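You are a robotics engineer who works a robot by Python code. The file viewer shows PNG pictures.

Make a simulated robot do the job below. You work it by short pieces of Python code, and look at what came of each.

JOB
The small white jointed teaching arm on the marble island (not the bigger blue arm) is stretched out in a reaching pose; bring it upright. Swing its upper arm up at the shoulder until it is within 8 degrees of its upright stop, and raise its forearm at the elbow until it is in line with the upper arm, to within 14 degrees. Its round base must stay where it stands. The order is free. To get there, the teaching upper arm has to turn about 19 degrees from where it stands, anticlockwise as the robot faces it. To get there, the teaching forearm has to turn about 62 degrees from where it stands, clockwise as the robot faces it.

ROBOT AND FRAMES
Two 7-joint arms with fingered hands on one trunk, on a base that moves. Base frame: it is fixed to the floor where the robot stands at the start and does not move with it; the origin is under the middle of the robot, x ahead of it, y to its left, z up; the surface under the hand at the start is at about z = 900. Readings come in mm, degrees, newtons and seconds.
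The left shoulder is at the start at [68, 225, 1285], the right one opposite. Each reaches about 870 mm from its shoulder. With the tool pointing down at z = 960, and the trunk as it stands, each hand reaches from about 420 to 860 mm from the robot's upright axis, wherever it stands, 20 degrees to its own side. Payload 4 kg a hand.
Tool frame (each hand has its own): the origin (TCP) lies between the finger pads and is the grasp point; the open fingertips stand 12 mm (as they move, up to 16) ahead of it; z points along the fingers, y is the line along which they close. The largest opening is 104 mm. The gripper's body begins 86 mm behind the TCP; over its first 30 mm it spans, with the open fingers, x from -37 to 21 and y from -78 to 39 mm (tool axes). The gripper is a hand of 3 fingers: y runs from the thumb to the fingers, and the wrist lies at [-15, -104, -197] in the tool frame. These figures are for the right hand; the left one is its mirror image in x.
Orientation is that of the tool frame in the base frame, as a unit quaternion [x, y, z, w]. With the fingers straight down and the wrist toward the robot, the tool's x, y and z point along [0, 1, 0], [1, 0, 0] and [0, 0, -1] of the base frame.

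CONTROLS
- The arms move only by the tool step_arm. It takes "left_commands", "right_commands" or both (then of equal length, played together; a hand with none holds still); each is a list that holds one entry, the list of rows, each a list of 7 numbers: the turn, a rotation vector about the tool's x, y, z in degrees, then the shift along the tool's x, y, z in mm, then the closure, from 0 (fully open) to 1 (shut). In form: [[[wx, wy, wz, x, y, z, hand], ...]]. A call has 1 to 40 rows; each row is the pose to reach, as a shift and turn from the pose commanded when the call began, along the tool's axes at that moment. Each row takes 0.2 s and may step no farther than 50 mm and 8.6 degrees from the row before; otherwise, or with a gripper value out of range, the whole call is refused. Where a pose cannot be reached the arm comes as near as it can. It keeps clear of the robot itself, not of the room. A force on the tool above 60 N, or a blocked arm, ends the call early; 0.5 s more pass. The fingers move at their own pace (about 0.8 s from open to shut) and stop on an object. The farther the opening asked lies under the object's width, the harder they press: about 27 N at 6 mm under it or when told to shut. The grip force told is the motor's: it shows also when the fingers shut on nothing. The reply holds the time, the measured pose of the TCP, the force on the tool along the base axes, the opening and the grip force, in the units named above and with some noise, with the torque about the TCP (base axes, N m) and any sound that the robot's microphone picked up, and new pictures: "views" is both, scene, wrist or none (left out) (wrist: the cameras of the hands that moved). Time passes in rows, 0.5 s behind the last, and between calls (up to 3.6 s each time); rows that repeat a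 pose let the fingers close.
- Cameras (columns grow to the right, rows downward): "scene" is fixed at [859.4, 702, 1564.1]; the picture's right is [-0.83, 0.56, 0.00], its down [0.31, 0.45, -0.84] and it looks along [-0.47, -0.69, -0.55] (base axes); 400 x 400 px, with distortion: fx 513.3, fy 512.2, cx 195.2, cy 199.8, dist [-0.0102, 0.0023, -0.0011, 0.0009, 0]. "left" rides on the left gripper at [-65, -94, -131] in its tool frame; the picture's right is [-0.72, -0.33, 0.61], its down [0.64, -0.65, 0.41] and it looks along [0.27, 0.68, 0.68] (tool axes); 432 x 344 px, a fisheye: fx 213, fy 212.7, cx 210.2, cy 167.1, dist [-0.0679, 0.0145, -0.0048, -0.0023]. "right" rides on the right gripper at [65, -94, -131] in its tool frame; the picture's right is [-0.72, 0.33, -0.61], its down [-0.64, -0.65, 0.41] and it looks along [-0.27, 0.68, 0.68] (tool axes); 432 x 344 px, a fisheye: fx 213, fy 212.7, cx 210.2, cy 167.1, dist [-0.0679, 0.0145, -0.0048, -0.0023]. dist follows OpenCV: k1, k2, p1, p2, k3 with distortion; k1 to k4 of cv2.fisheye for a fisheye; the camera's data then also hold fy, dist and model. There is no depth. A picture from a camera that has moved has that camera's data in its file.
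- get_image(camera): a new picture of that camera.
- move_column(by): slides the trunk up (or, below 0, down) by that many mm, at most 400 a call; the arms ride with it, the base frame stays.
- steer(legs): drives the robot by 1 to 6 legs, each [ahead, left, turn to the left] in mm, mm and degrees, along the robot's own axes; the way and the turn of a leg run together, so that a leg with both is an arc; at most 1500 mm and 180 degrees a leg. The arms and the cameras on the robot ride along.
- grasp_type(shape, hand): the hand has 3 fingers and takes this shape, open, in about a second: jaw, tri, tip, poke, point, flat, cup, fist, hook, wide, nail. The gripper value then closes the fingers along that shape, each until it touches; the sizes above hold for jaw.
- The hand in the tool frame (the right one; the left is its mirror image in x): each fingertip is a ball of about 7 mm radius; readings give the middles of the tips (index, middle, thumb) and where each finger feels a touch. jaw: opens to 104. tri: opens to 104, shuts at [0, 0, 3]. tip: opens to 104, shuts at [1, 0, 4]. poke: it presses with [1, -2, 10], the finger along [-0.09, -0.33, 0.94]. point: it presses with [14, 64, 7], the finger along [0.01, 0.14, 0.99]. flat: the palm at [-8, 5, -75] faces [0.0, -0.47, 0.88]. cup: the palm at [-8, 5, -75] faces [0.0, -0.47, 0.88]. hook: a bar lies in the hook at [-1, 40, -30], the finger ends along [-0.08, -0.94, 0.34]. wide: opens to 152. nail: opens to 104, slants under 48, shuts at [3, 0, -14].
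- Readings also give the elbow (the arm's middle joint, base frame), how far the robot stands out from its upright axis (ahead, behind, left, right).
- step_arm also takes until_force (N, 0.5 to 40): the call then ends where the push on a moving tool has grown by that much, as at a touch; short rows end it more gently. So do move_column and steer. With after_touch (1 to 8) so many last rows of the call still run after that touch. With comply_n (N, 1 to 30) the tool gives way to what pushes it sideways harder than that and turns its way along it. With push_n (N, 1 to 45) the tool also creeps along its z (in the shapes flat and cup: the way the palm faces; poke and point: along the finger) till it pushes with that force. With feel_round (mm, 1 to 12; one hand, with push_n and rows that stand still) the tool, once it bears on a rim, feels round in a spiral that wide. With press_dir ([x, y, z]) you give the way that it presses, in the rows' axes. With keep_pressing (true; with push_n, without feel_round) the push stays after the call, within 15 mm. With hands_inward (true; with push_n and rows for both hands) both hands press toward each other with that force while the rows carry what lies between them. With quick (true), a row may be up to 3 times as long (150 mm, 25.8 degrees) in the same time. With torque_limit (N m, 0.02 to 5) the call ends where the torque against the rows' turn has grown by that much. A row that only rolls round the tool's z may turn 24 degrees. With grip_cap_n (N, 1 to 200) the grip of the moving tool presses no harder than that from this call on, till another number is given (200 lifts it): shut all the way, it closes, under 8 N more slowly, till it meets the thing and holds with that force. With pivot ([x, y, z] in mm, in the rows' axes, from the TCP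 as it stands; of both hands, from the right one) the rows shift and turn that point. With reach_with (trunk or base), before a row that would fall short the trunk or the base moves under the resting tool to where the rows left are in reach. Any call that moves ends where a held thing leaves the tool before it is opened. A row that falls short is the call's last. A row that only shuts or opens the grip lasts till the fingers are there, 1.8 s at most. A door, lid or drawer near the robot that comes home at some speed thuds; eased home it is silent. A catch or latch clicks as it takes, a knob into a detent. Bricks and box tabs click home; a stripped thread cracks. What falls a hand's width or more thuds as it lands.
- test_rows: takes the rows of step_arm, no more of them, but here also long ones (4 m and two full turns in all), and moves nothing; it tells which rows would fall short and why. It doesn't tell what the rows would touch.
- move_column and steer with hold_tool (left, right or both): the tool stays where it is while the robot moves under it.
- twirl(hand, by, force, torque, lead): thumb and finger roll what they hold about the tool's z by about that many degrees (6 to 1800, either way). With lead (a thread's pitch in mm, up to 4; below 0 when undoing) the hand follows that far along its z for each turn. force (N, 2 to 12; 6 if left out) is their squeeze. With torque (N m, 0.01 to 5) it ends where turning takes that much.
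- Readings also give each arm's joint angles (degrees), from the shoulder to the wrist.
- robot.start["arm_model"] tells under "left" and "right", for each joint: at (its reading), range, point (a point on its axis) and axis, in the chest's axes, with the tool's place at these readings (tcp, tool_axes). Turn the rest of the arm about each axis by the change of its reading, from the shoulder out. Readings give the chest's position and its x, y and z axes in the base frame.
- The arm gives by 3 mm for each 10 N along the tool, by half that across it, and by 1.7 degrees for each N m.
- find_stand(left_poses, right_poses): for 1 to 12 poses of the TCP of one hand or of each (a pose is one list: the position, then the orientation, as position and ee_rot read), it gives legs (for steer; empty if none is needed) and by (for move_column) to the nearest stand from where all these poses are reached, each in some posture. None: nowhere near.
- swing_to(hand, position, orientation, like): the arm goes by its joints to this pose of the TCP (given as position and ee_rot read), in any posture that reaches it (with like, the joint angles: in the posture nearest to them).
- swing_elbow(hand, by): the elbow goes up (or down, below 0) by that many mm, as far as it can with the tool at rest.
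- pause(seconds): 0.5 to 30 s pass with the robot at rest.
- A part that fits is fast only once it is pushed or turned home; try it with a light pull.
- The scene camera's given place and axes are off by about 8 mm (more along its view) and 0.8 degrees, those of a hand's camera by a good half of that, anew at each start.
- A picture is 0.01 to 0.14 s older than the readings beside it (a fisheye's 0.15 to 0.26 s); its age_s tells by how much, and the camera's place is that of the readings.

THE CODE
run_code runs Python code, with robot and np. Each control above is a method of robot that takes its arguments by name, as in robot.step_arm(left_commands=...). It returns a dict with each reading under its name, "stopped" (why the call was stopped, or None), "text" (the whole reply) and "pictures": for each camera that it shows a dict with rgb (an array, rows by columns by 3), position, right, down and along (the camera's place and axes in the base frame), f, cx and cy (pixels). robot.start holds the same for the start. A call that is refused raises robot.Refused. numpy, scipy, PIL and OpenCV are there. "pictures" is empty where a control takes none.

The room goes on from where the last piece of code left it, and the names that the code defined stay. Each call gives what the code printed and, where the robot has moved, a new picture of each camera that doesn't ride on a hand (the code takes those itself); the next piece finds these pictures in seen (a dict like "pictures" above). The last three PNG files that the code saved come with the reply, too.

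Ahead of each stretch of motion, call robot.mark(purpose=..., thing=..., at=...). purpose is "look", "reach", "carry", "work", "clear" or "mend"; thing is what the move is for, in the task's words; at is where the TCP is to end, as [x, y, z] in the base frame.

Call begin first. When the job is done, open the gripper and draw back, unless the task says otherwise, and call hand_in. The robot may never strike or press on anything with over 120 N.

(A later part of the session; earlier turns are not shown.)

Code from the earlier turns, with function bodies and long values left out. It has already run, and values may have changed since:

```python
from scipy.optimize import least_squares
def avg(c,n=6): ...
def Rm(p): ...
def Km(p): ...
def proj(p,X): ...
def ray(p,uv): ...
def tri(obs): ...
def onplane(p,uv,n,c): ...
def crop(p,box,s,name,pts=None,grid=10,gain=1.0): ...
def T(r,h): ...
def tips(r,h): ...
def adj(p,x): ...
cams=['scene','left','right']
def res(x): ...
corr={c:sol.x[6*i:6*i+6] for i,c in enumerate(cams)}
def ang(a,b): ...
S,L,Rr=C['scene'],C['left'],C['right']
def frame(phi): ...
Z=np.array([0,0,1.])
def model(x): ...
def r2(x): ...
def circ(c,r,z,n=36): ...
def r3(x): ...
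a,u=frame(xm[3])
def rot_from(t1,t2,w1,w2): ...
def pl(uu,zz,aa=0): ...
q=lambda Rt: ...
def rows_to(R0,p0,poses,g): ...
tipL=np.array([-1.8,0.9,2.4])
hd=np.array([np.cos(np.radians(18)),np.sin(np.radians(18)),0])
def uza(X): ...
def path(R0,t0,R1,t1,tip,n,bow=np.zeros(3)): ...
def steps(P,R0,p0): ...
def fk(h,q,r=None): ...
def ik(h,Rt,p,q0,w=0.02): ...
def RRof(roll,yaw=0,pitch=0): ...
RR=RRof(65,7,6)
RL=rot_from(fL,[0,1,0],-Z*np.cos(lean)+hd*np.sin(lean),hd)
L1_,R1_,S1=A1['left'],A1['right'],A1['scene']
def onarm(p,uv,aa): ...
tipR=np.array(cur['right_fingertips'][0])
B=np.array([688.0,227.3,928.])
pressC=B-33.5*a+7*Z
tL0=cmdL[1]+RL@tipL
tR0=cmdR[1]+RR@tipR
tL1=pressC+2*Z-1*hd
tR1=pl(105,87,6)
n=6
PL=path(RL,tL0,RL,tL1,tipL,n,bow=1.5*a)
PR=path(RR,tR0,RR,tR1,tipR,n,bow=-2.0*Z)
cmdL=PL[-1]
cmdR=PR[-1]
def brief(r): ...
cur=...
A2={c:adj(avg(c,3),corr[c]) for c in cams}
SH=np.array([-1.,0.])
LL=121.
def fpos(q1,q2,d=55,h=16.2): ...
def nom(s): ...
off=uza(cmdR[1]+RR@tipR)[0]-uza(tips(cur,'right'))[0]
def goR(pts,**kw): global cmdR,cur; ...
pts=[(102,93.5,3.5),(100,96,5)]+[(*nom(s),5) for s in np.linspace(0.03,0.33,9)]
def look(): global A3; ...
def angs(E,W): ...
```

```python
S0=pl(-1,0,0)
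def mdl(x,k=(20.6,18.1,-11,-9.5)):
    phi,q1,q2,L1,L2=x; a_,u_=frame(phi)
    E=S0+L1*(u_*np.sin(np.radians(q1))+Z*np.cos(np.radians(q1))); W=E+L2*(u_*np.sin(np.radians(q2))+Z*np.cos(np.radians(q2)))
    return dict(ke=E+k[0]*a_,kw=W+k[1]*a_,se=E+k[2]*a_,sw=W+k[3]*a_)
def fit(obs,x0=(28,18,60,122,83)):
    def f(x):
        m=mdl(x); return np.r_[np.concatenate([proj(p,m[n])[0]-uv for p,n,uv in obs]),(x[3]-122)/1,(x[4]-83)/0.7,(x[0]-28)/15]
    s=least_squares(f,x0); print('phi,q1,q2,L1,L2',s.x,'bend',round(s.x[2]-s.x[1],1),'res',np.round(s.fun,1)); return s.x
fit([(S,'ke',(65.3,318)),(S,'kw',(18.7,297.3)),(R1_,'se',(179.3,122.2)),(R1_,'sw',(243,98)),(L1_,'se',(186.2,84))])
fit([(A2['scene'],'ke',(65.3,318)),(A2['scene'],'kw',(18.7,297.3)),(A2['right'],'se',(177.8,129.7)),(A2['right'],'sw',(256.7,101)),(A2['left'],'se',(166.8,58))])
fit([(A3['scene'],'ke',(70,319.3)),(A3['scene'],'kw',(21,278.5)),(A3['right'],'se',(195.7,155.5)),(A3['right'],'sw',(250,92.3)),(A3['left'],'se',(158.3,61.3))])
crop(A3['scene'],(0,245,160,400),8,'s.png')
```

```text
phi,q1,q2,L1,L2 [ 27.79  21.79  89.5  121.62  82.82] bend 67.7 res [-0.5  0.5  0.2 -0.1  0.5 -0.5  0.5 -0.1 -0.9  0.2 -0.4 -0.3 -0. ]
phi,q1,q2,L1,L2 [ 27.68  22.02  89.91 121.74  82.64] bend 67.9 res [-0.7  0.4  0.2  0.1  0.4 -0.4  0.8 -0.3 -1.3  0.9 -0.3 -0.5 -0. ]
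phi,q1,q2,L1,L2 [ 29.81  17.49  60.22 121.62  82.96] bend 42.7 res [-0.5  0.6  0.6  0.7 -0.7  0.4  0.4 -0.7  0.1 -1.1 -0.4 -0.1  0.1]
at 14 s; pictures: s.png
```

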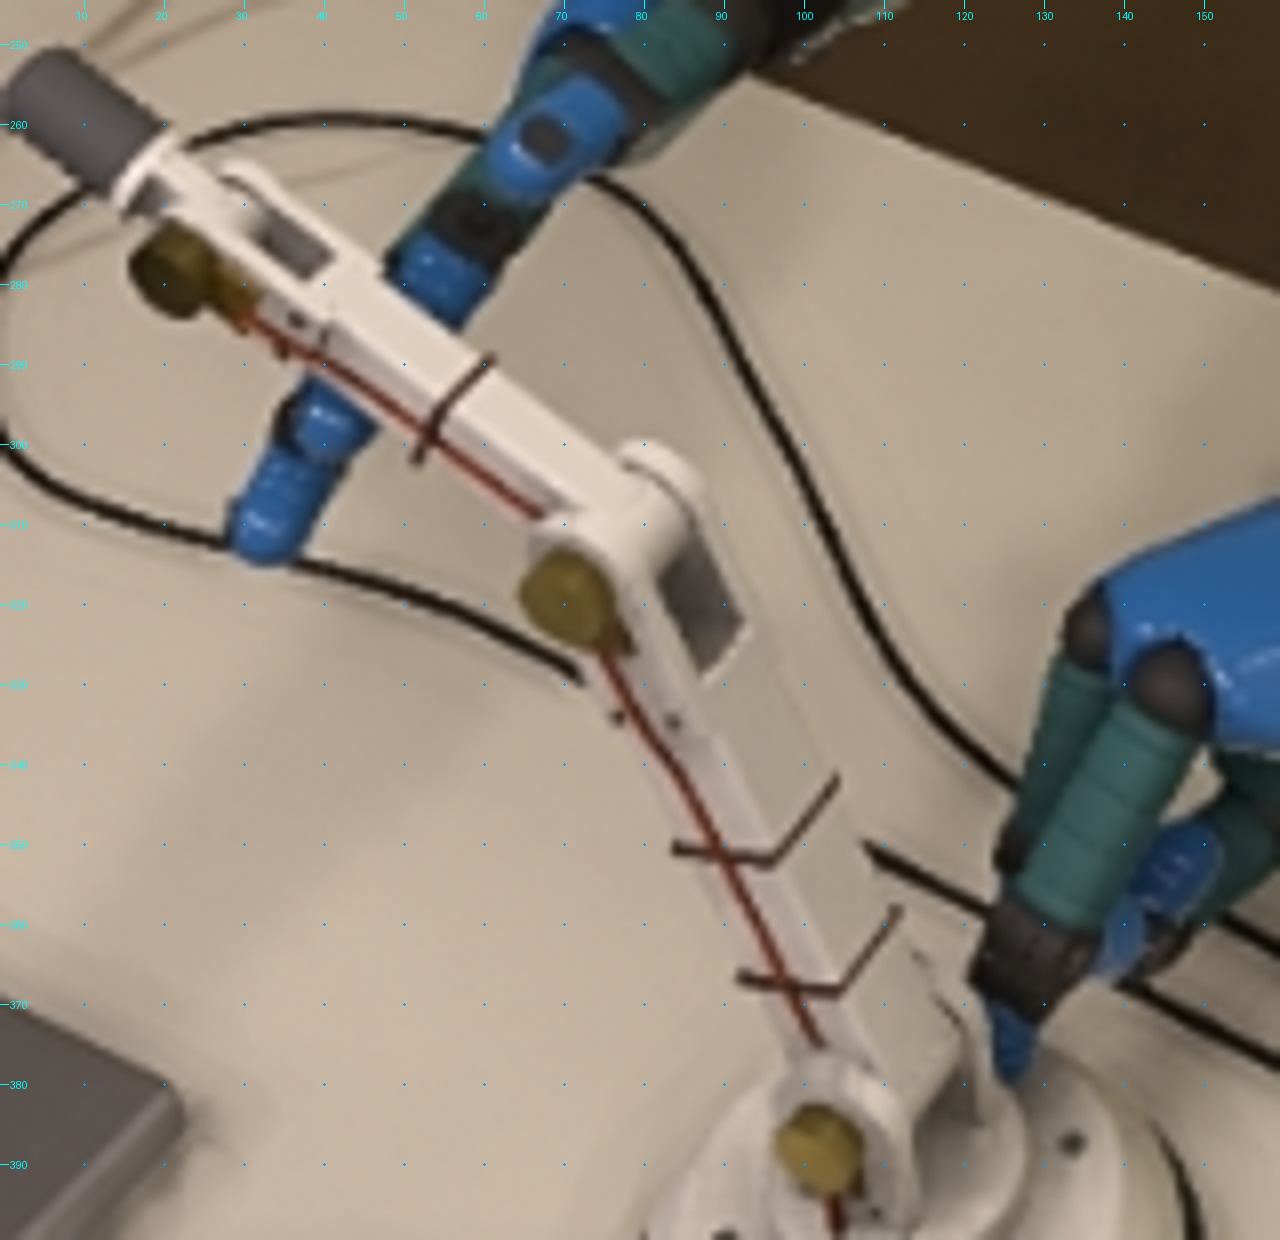

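```python
tipR_old=tipR.copy()
off=uza(cmdR[1]+RR@tipR)[0]-uza(tips(cur,'right'))[0]; print(off)
p_now=uza(tips(cur,'right'))[0]
d0=p_now[:2]-fpos(17.5,60.2,50,18); print(d0)
pts=[(*(fpos(17.5+(8-17.5)*s,60.2+(42-60.2)*s,50-1.5*s,18)+d0*(1-s)),p_now[2]+(9-p_now[2])*s) for s in np.linspace(0,1,8)[1:]]
goR(pts,until_force=8)
look()
```

```text
[-0.63 -2.01 -0.87]
[0.4  0.32]
t 15.9 stopped None
left tip uza [ -0.9  -29.75 -31.66] F uza [-1.26 21.6  -3.18] tq [-0.03, -0.06, -0.01]
right tip uza [ 68.98 146.55   5.93] F uza [ 0.15 -1.    0.49] tq [0.02, 0.07, -0.02]
   left_touch: [[-1.3, -1.8, 5.7], -, -]
   right_touch: [[18.4, 95.8, -29.5], -, -]
at 16 s; pictures: scene, l.png, r.png, s.png
```

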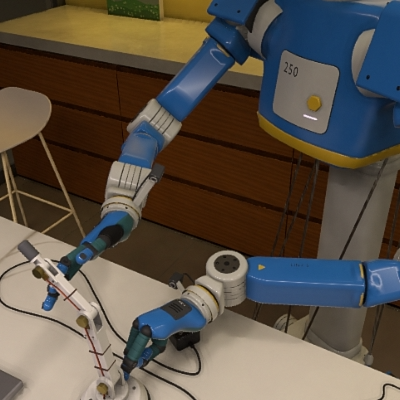

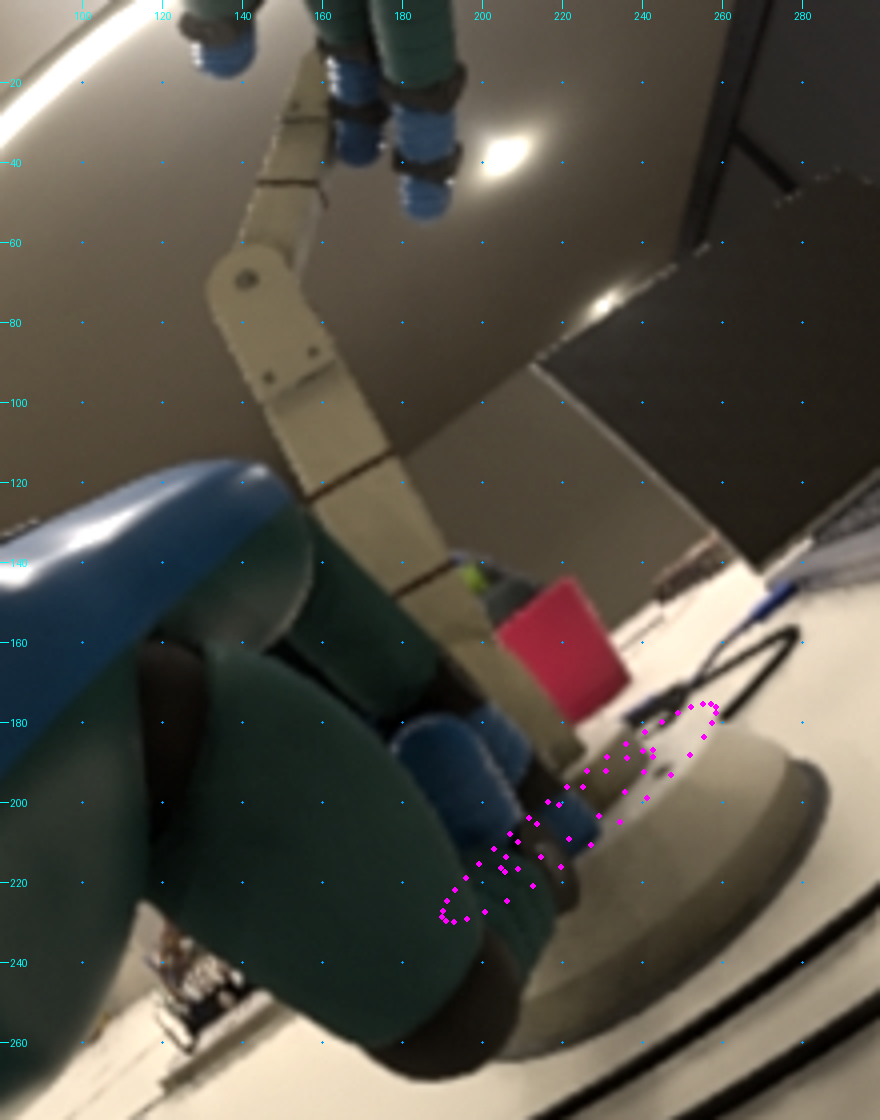

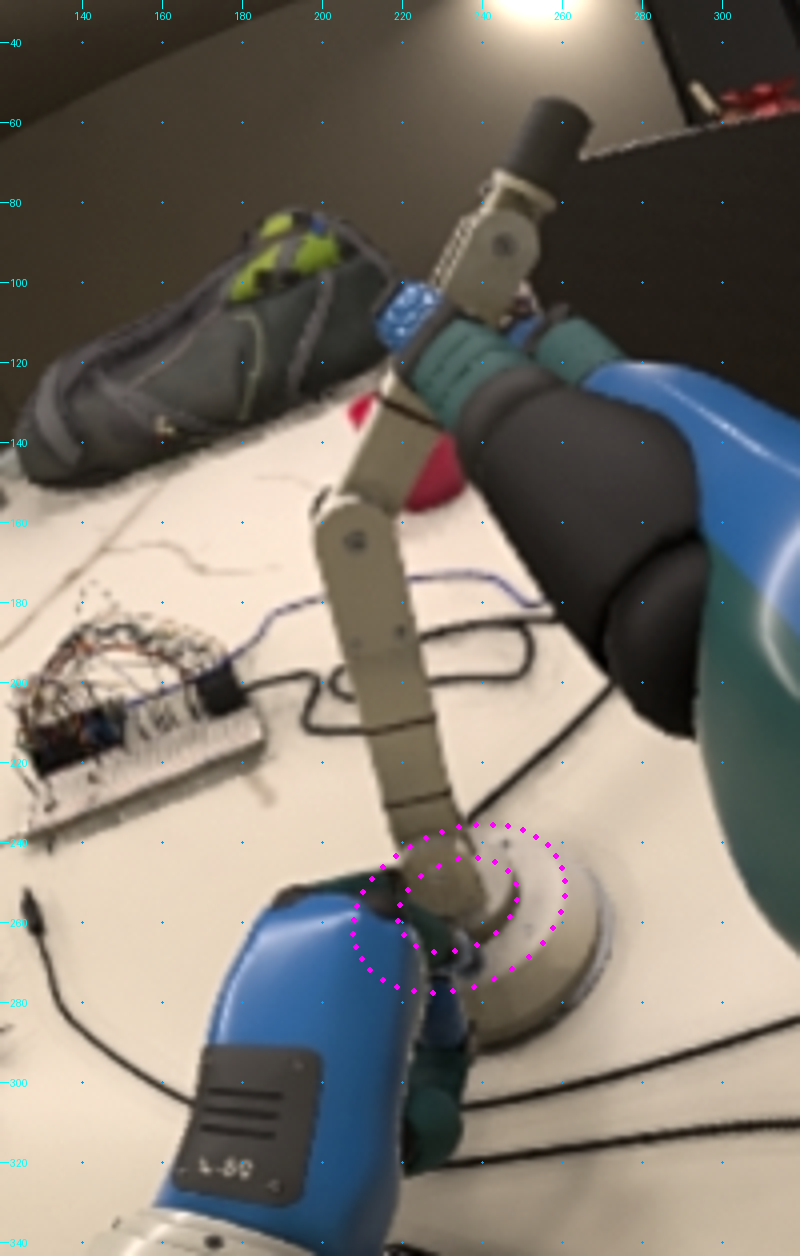

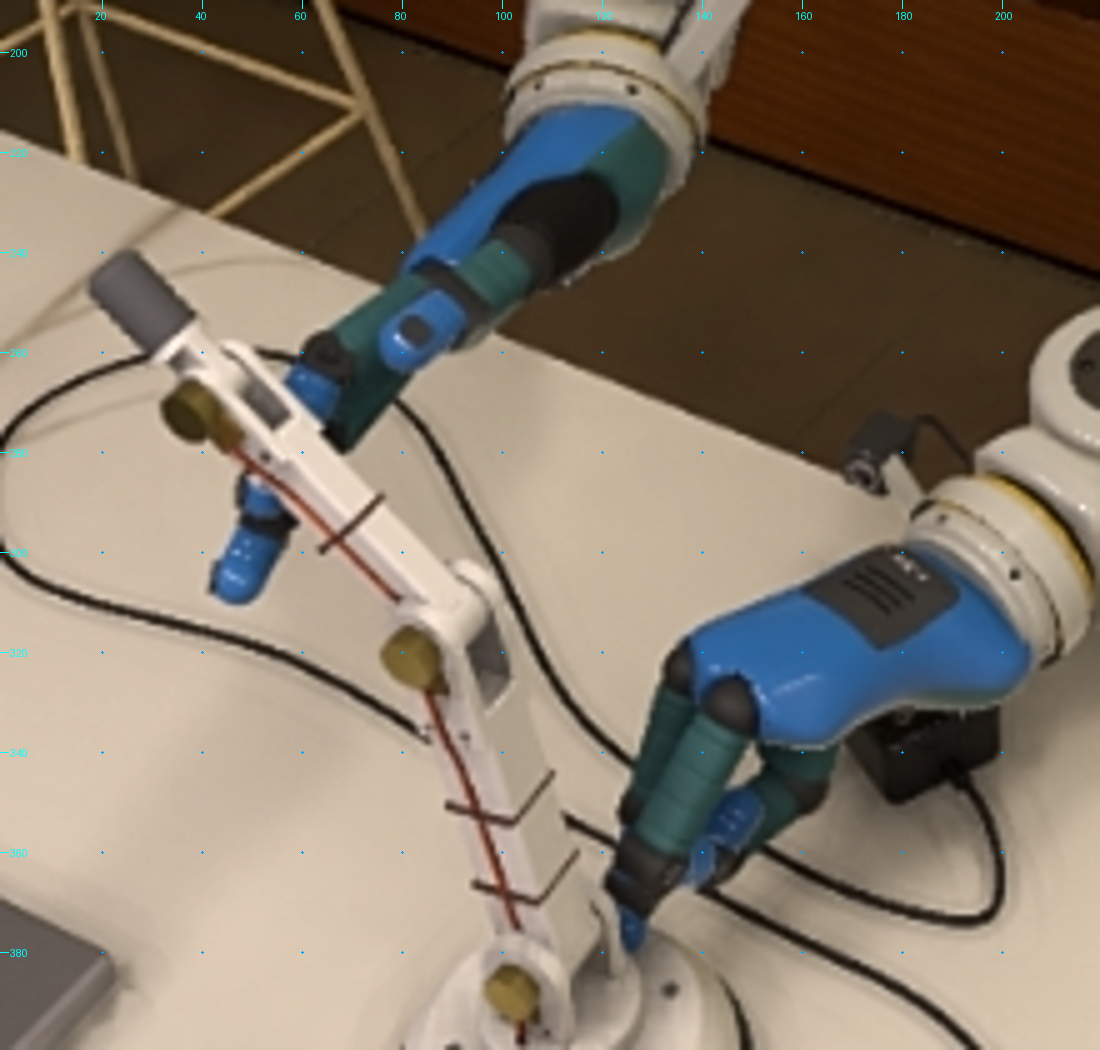

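```python
x=fit([(A3['scene'],'ke',(81.3,321)),(A3['scene'],'kw',(37.3,271.7)),(A3['right'],'se',(208.3,164.5)),(A3['right'],'sw',(245.3,90.5)),(A3['left'],'se',(141,69))])
print(cur['text'])
print('cmd',uza(cmdR[1]+RR@tipR),'meas',uza(tips(cur,'right')))
Rt,pt=T(cur,'right'); print('nominal tip at measured pose',uza(pt+Rt@tipR))
E=SH+122*np.array([np.sin(np.radians(x[1])),np.cos(np.radians(x[1]))]); v=uza(tips(cur,'right'))[0][:2]-E; q2=np.radians(x[2])
print('d,h',v@[np.sin(q2),np.cos(q2)],v@[np.cos(q2),-np.sin(q2)])
```

```text
phi,q1,q2,L1,L2 [ 28.07   8.79  46.06 121.65  83.16] bend 37.3 res [-1.1  0.3  0.4  0.4 -0.9 -0.1  0.  -0.1  0.2 -0.6 -0.3  0.2  0. ]
clock: 15.9
left_position: [655.5, 213.1, 934.7]
left_ee_rot: [0.557, 0.734, 0.285, 0.264]
left_wrist_force: [-3.4, -0.4, 21.6]
left_still pressing with: 22
left_ft_torque: [-0.03, -0.06, -0.01]
left_gripper_width: 0.0
left_grip_force: 0.1
left_shape: poke
left_fingertips: [[-1.3, 1.2, 2.7], [8.9, -4.2, -47.1], [-6.3, -3.1, -40.8]]
left_touch: [[-1.3, -1.8, 5.7], -, -]
left_joint angles: [18.0, 33.7, -40.1, 96.2, -45.3, -55.1, 91.4]
left_elbow: [195.9, 380.7, 1032.9]
right_position: [632.1, 190.4, 1069.9]
right_ee_rot: [0.549, 0.63, 0.432, -0.34]
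right_wrist_force: [0.5, 0.1, -1.0]
right_ft_torque: [0.02, 0.07, -0.02]
right_gripper_width: 95.9
right_grip_force: 0.1
right_shape: flat
right_fingertips: [[12.2, 97.6, -31.5], [-11.2, 106.2, -19.0], [40.8, 57.2, -46.9]]
right_touch: [[18.4, 95.8, -29.5], -, -]
right_joint angles: [45.8, 15.0, -47.0, 82.0, -151.2, 23.3, -97.0]
right_elbow: [327.7, -249.6, 1082.9]
right joints allow a turn about the tool's z of: [130.0, -80.0]
trunk travel left (down, up): [-700.0, 240.0]
robot x, y, heading: [1.2, 1.3, 0.1]
stands out: [747.0, 340.0, 460.0, 327.0]
chest position: [-2.2, 0.9, 1284.8]
chest axes: [[1.0, -0.0001, 0.0018], [0.0001, 1.0, 0.0003], [-0.0018, -0.0003, 1.0]]
cmd [[ 61.04 141.81   8.13]] meas [[ 68.98 146.55   5.93]
 [ 73.04 121.96  18.45]
 [ 50.8  171.55 -35.68]]
nominal tip at measured pose [[ 62.82 143.46   7.05]]
d,h 55.0034899716665 16.91870585184941
at 16 s; pictures: none, as the robot has not moved
```

```python
tipR=np.array([11.8,96.5,-23.1])
Rt,pt=T(cur,'right'); nt=uza(pt+Rt@tipR)[0]; off=uza(cmdR[1]+RR@tipR)[0]-nt; print(nt,off)
defl=fpos(8.8,46,55,17)-nt[:2]; print(defl)
pts=[]
for s in np.linspace(0,1,12)[1:]:
    q1=8.8+(1.0-8.8)*min(1,s*1.4); q2=46+(5-46)*s
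    pts.append((*(fpos(q1,q2,55-4*s,17)-defl),nt[2]))
print(np.array(pts))
P_=[(RR,pl(*(np.array(p)+off))-RR@tipR) for p in pts]
t=robot.test_rows(right_commands=rows_to(*cmdR,P_,0))['text']; print(t)
if t.startswith('every row'):
    goR(pts,until_force=5)
    print(cur['right_fingertips'],cur['right_joint angles'])
    look()
```

```text
[ 62.07 142.68   8.94] [-1.79 -1.65  1.07]
[6.82 2.88]
[[ 57.95 146.     8.94]
 [ 53.65 149.12   8.94]
 [ 49.19 152.05   8.94]
 [ 44.58 154.77   8.94]
 [ 39.82 157.27   8.94]
 [ 34.93 159.55   8.94]
 [ 29.94 161.59   8.94]
 [ 25.14 163.4    8.94]
 [ 22.05 164.95   8.94]
 [ 18.89 166.3    8.94]
 [ 15.67 167.43   8.94]]
every row is in reach
right fingertips at the last pose, as now bent (base frame): [[702.0, 211.0, 1135.0], [714.0, 213.0, 1111.0], [656.0, 207.0, 1160.0]]
t 18.8 stopped None
left tip uza [ -0.1  -30.17 -31.72] F uza [-1.35 22.1  -0.41] tq [0.03, -0.06, 0.0]
right tip uza [ 17.07 169.55   6.43] F uza [ 0.14 -0.1   0.26] tq [0.04, 0.04, -0.06]
   left_touch: [[-2.1, -1.9, 5.6], -, -]
   right_touch: [[17.2, 93.1, -22.1], -, -]
[[11.8, 95.6, -25.9], [-11.2, 106.2, -19.0], [40.8, 57.2, -46.9]] [45.7, 8.5, -44.7, 83.9, -158.4, 29.8, -94.5]
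at 19 s; pictures: scene, l.png, r.png, s.png
```

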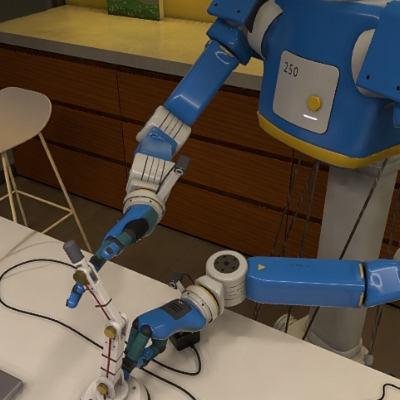

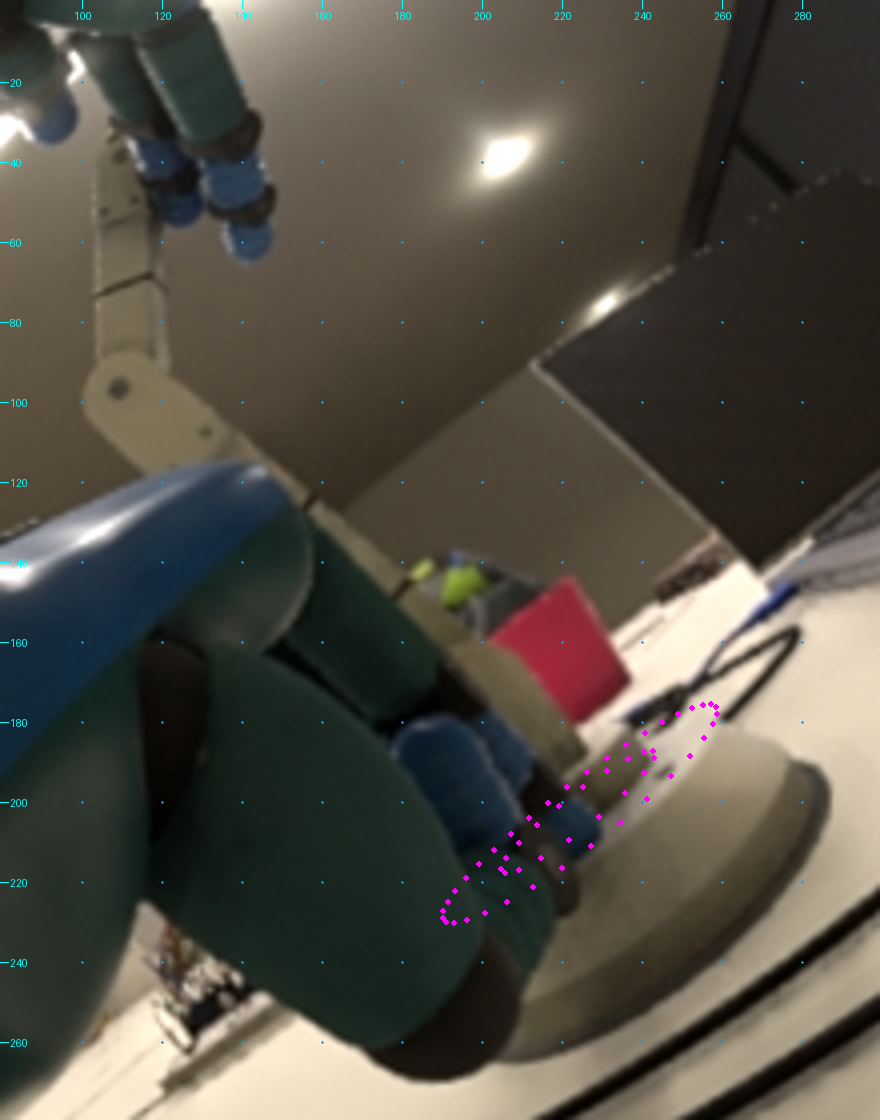

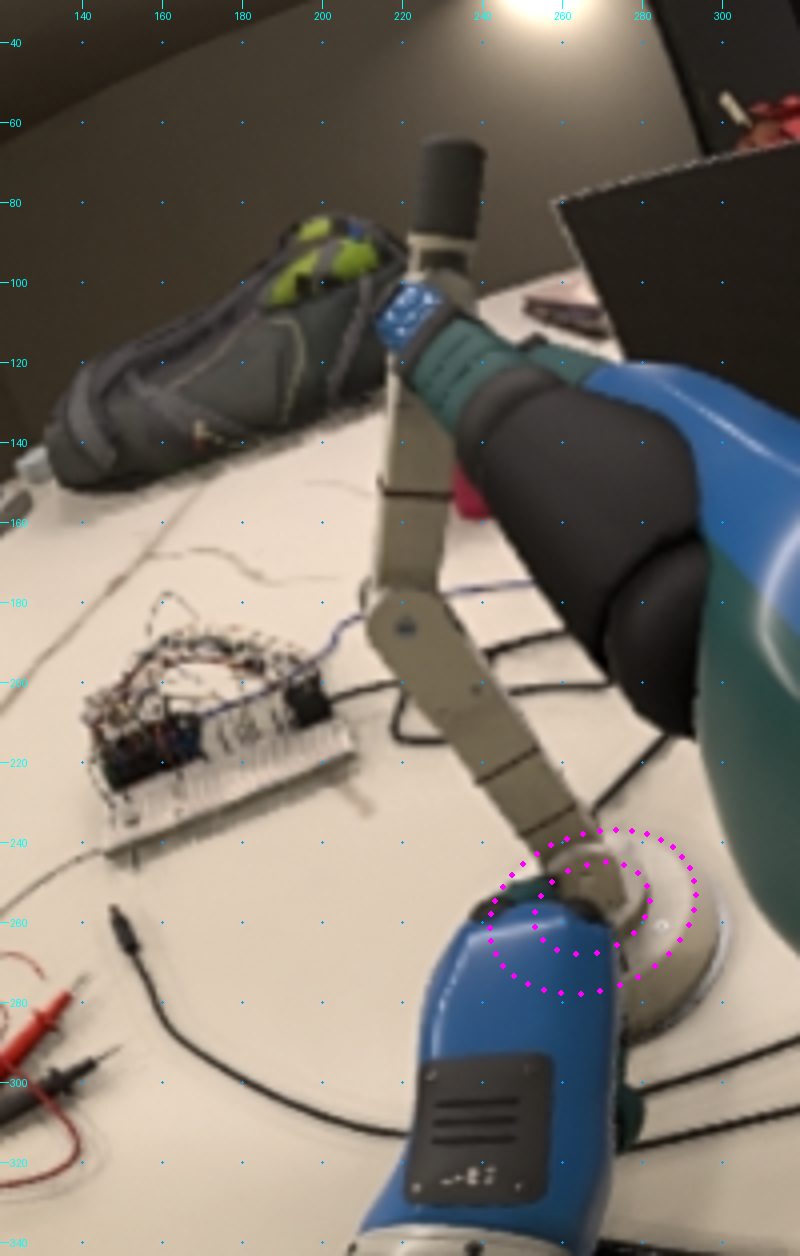

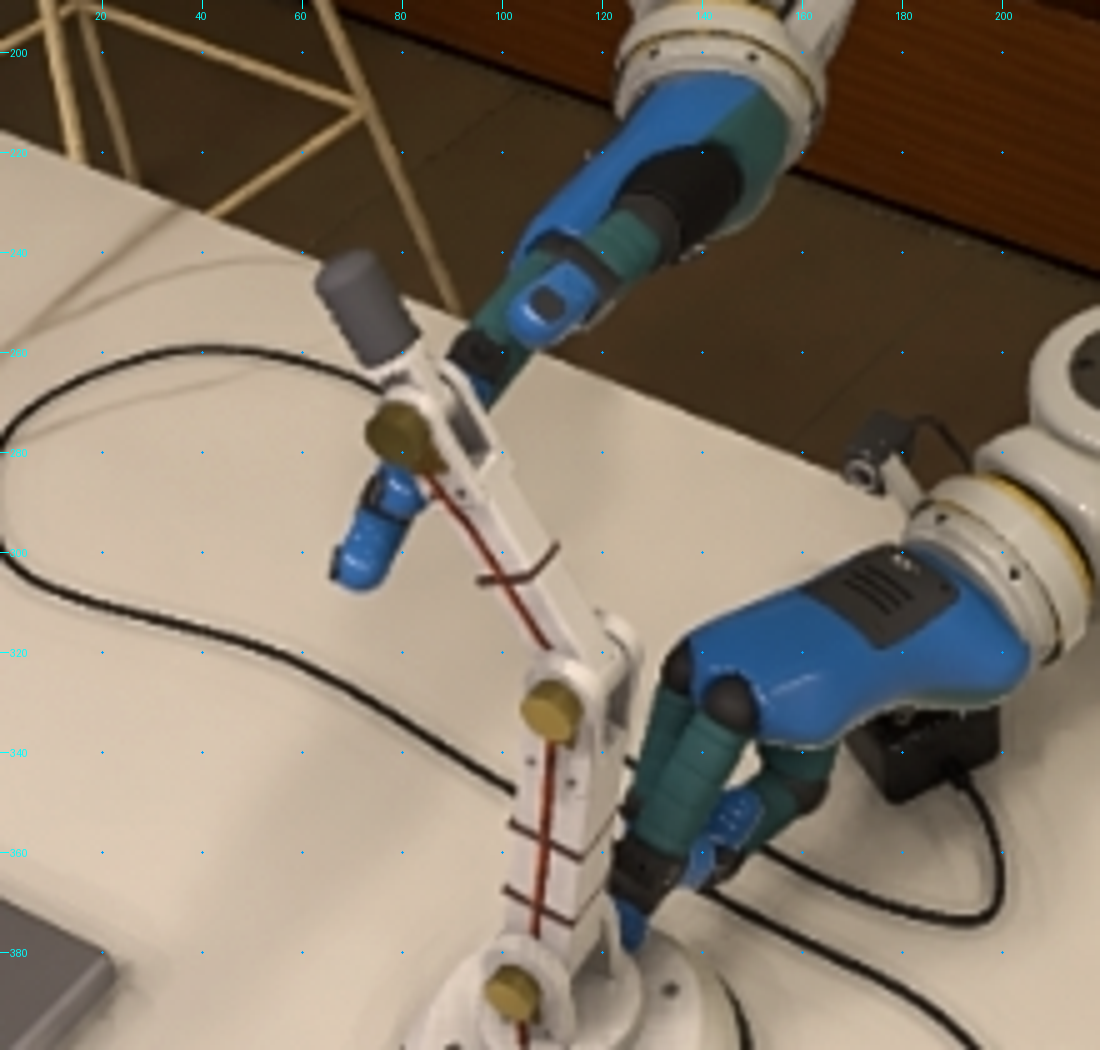

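```python
x=fit([(A3['scene'],'ke',(109.5,331.7)),(A3['scene'],'kw',(78.7,276.5)),(A3['right'],'se',(220.7,186)),(A3['left'],'se',(109.2,96.4)),(A3['left'],'sw',(109,38.5))],x0=(28,-10,25,122,83))
print(uza(tri([(A3['right'],(220.7,186)),(A3['left'],(109.2,96.4))])[0]))
print('shoulder knob',onarm(A3['scene'],(101.8,388),21.5),onarm(S,(101.8,387.7),21.5))
print(cur['text'])
crop(A3['scene'],(50,230,160,400),7,'s.png')
crop(A3['right'],(200,160,310,300),8,'r.png')
```

```text
phi,q1,q2,L1,L2 [ 31.36 -11.71  25.38 122.01  83.35] bend 37.1 res [-0.   1.  -0.2  1.7 -0.3 -0.9  0.  -0.7 -0.6 -0.6  0.   0.5  0.2]
[[-25.32 118.55 -12.79]]
shoulder knob [ 0.04 -0.72 21.5 ] [-0.06 -0.01 21.5 ]
clock: 18.8
left_position: [655.7, 213.1, 935.0]
left_ee_rot: [0.556, 0.734, 0.287, 0.264]
left_wrist_force: [-1.0, 1.0, 22.1]
left_still pressing with: 22
left_ft_torque: [0.03, -0.06, 0.0]
left_gripper_width: 0.0
left_grip_force: 0.1
left_shape: poke
left_fingertips: [[-2.0, 0.6, 3.2], [8.9, -4.2, -47.1], [-5.6, -3.9, -41.1]]
left_touch: [[-2.1, -1.9, 5.6], -, -]
left_joint angles: [18.0, 33.6, -40.1, 96.2, -45.3, -55.2, 91.4]
left_elbow: [195.9, 380.7, 1032.9]
right_position: [609.5, 231.3, 1095.9]
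right_ee_rot: [0.549, 0.63, 0.431, -0.34]
right_wrist_force: [0.3, 0.0, -0.1]
right_ft_torque: [0.04, 0.04, -0.06]
right_gripper_width: 0.0
right_grip_force: 0.1
right_shape: flat
right_fingertips: [[11.8, 95.6, -25.9], [-11.2, 106.2, -19.0], [40.8, 57.2, -46.9]]
right_touch: [[17.2, 93.1, -22.1], -, -]
right_joint angles: [45.7, 8.5, -44.7, 83.9, -158.4, 29.8, -94.5]
right_elbow: [324.7, -215.0, 1077.0]
right joints allow a turn about the tool's z of: [130.0, -90.0]
trunk travel left (down, up): [-700.0, 240.0]
robot x, y, heading: [1.2, 1.3, 0.1]
stands out: [725.0, 340.0, 460.0, 299.0]
chest position: [-2.3, 1.1, 1284.8]
chest axes: [[1.0, 0.0, 0.0018], [0.0, 1.0, 0.0002], [-0.0018, -0.0002, 1.0]]
at 19 s; pictures: s.png, r.png
```

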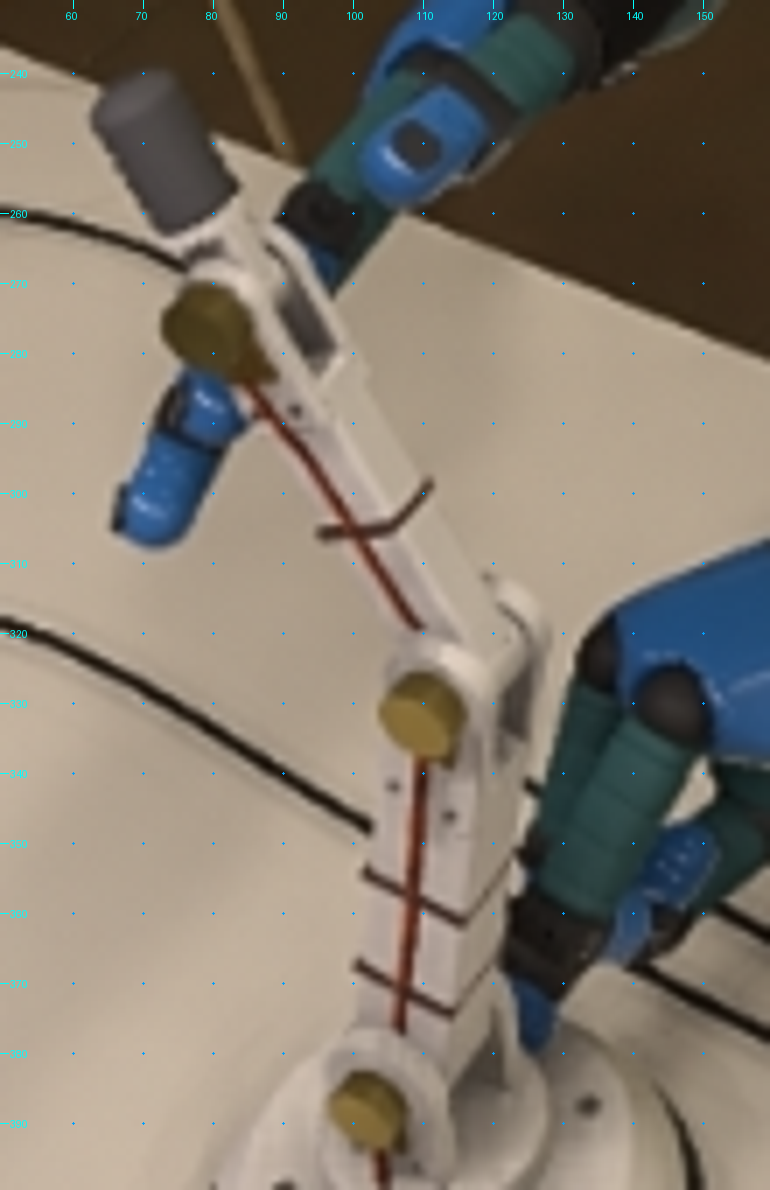

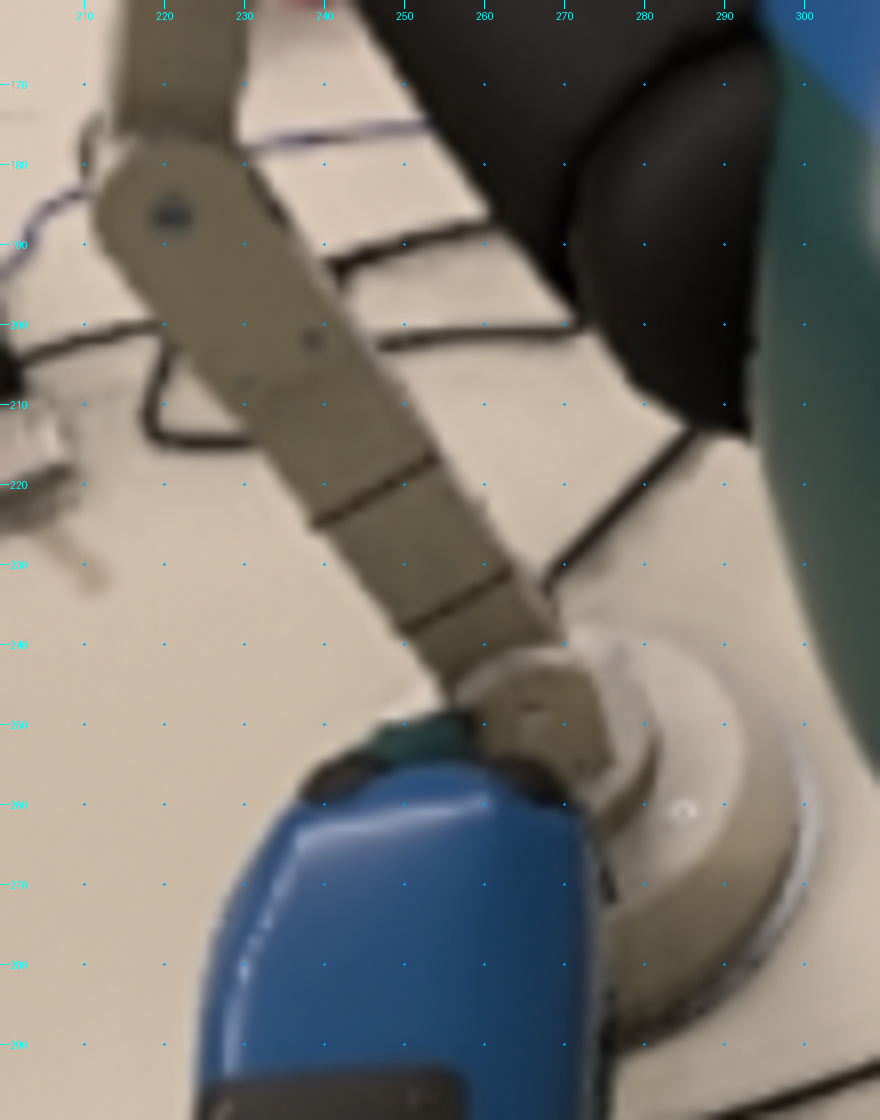

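```python
Rt,pt=T(cur,'right'); nt=uza(pt+Rt@tipR)[0]; tc=uza(cmdR[1]+RR@tipR)[0]; print(nt,tc)
P_=[]
for s in np.linspace(0,1,11)[1:]:
    th=np.radians(13*s); v=tc[:2]-SH
    w=SH+np.array([v[0]*np.cos(th)-v[1]*np.sin(th),v[0]*np.sin(th)+v[1]*np.cos(th)])+np.array([0,2*s])
    Rx=RRof(65,7+6*s,6+5*s); P_.append((Rx,pl(w[0],w[1],tc[2]-2*s)-Rx@tipR))
print(uza(P_[-1][1]+P_[-1][0]@tipR))
t=robot.test_rows(right_commands=rows_to(*cmdR,P_,0))['text']; print(t)
if t.startswith('every row'):
    robot.mark(purpose='work',thing='swing the upper arm to its stop and straighten the forearm of the white teaching arm',at=[float(v) for v in P_[-1][1]])
    cur=robot.step_arm(right_commands=rows_to(*cmdR,P_,0),until_force=3)
    cmdR=P_[-1] if cur['stopped'] is None else None
    brief(cur); print(cur['text'])
    look()
```

```text
[ 15.27 168.59   8.54] [ 13.88 165.78  10.02]
[[-23.79 166.87   8.02]]
every row is in reach
right fingertips at the last pose, as now bent (base frame): [[681.0, 249.0, 1133.0], [693.0, 246.0, 1111.0], [640.0, 236.0, 1165.0]]
t 21.3 stopped None
left tip uza [  0.03 -30.27 -31.9 ] F uza [-1.16 23.2  -0.05] tq [-0.01, -0.07, -0.03]
right tip uza [-26.29 167.05   4.89] F uza [-1.04  0.1  -0.24] tq [-0.02, -0.06, 0.0]
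   left_touch: [[-2.5, -2.0, 4.5], -, -]
clock: 21.3
left_position: [655.6, 212.9, 934.9]
left_ee_rot: [0.556, 0.734, 0.287, 0.264]
left_wrist_force: [-0.6, 1.0, 23.2]
left_still pressing with: 22
left_ft_torque: [-0.01, -0.07, -0.03]
left_gripper_width: 0.0
left_grip_force: 0.1
left_shape: poke
left_fingertips: [[-2.0, 0.6, 3.2], [8.9, -4.2, -47.1], [-5.6, -3.9, -41.1]]
left_touch: [[-2.5, -2.0, 4.5], -, -]
left_joint angles: [18.0, 33.6, -40.1, 96.2, -45.2, -55.2, 91.4]
left_elbow: [196.4, 376.0, 1033.2]
right_position: [586.3, 253.4, 1102.8]
right_ee_rot: [0.537, 0.656, 0.377, -0.372]
right_wrist_force: [-0.7, 0.8, 0.1]
right_ft_torque: [-0.02, -0.06, 0.0]
right_gripper_width: 0.0
right_grip_force: 0.1
right_shape: flat
right_fingertips: [[10.8, 93.5, -21.0], [-11.2, 106.2, -19.0], [40.0, 57.1, -46.9]]
right_joint angles: [51.4, 10.0, -48.3, 83.7, -146.0, 32.9, -97.9]
right_elbow: [342.5, -217.0, 1097.3]
right joints allow a turn about the tool's z of: [120.0, -90.0]
trunk travel left (down, up): [-700.0, 240.0]
robot x, y, heading: [1.2, 1.3, 0.1]
stands out: [704.0, 340.0, 460.0, 299.0]
chest position: [-2.3, 1.1, 1284.3]
chest axes: [[1.0, 0.0, 0.0019], [0.0, 1.0, 0.0002], [-0.0019, -0.0002, 1.0]]
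at 21 s; pictures: scene, l.png, r.png, s.png
```

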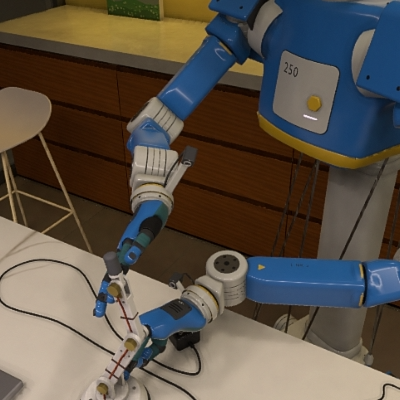

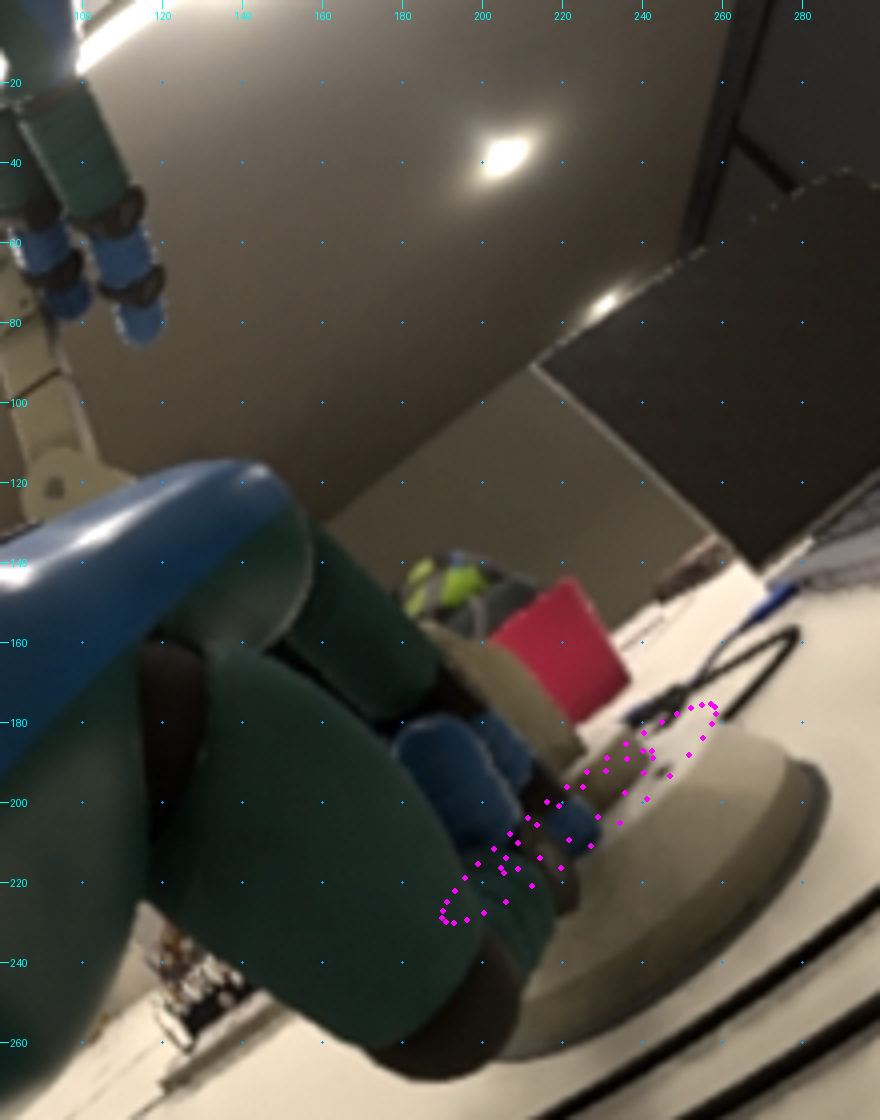

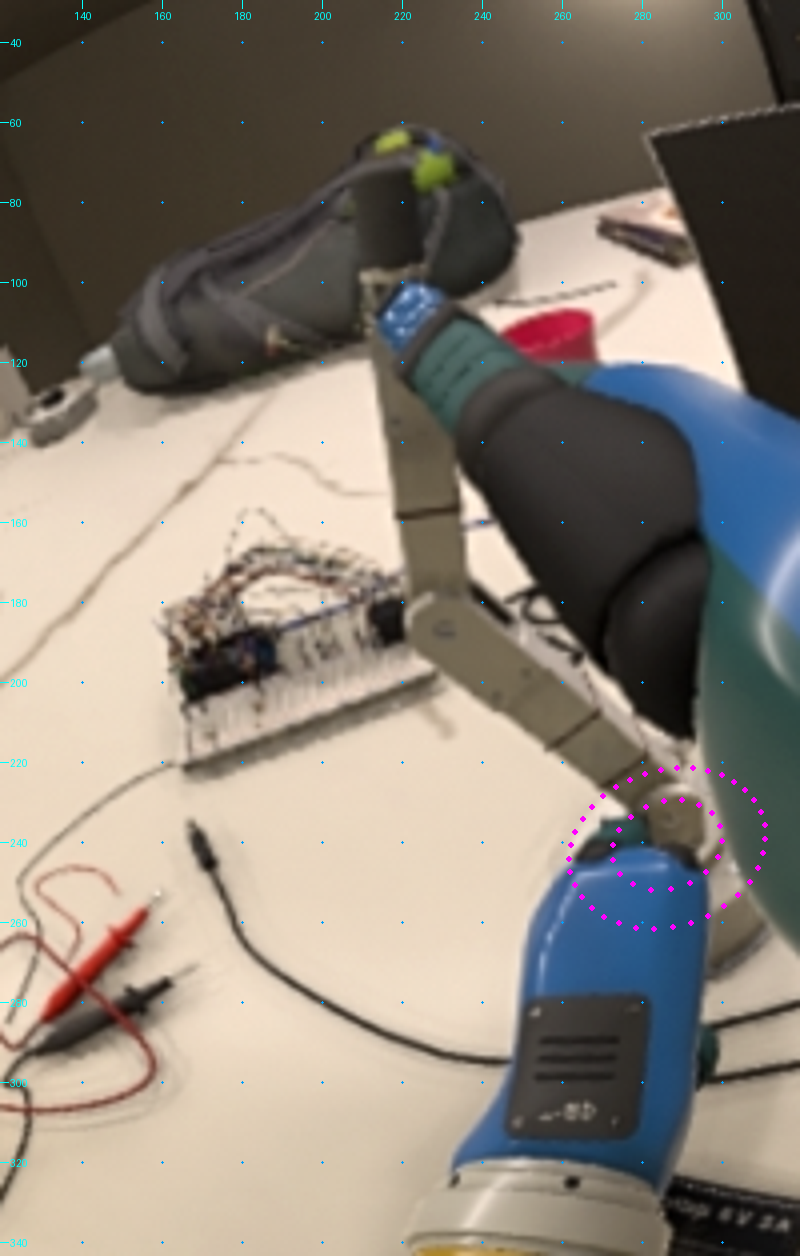

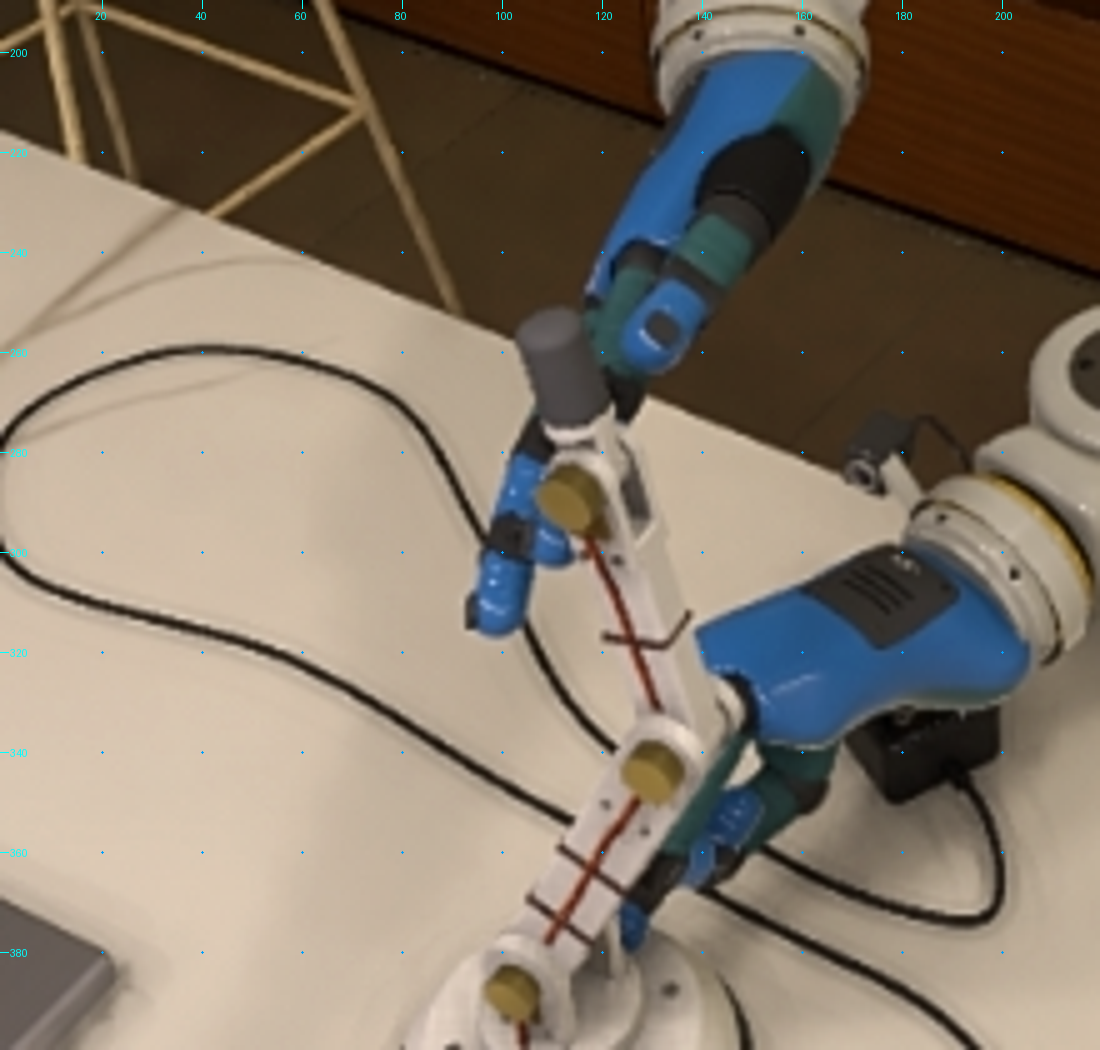

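```python
x=fit([(A3['scene'],'ke',(130,344)),(A3['scene'],'kw',(112.7,289.3)),(A3['right'],'se',(230.5,186.5)),(A3['left'],'se',(93,121.3))],x0=(28,-25,11,122,83))
print(uza(tri([(A3['right'],(230.5,186.5)),(A3['left'],(93,121.3))])[0]))
print(uza(tips(cur,'right')))
crop(A3['left'],(30,20,170,150),8,'l.png',gain=1.4)
crop(A3['scene'],(80,240,170,400),7,'s.png')
```

```text
phi,q1,q2,L1,L2 [ 32.34 -25.69  11.92 122.04  83.35] bend 37.6 res [ 0.3  0.4 -0.1  1.1 -0.6  0.3  0.2 -1.4  0.   0.5  0.3]
[[-53.28 109.27 -14.01]]
[[-26.29 167.05   4.89]
 [-13.81 147.72  15.84]
 [-30.38 201.04 -36.06]]
at 21 s; pictures: l.png, s.png
```

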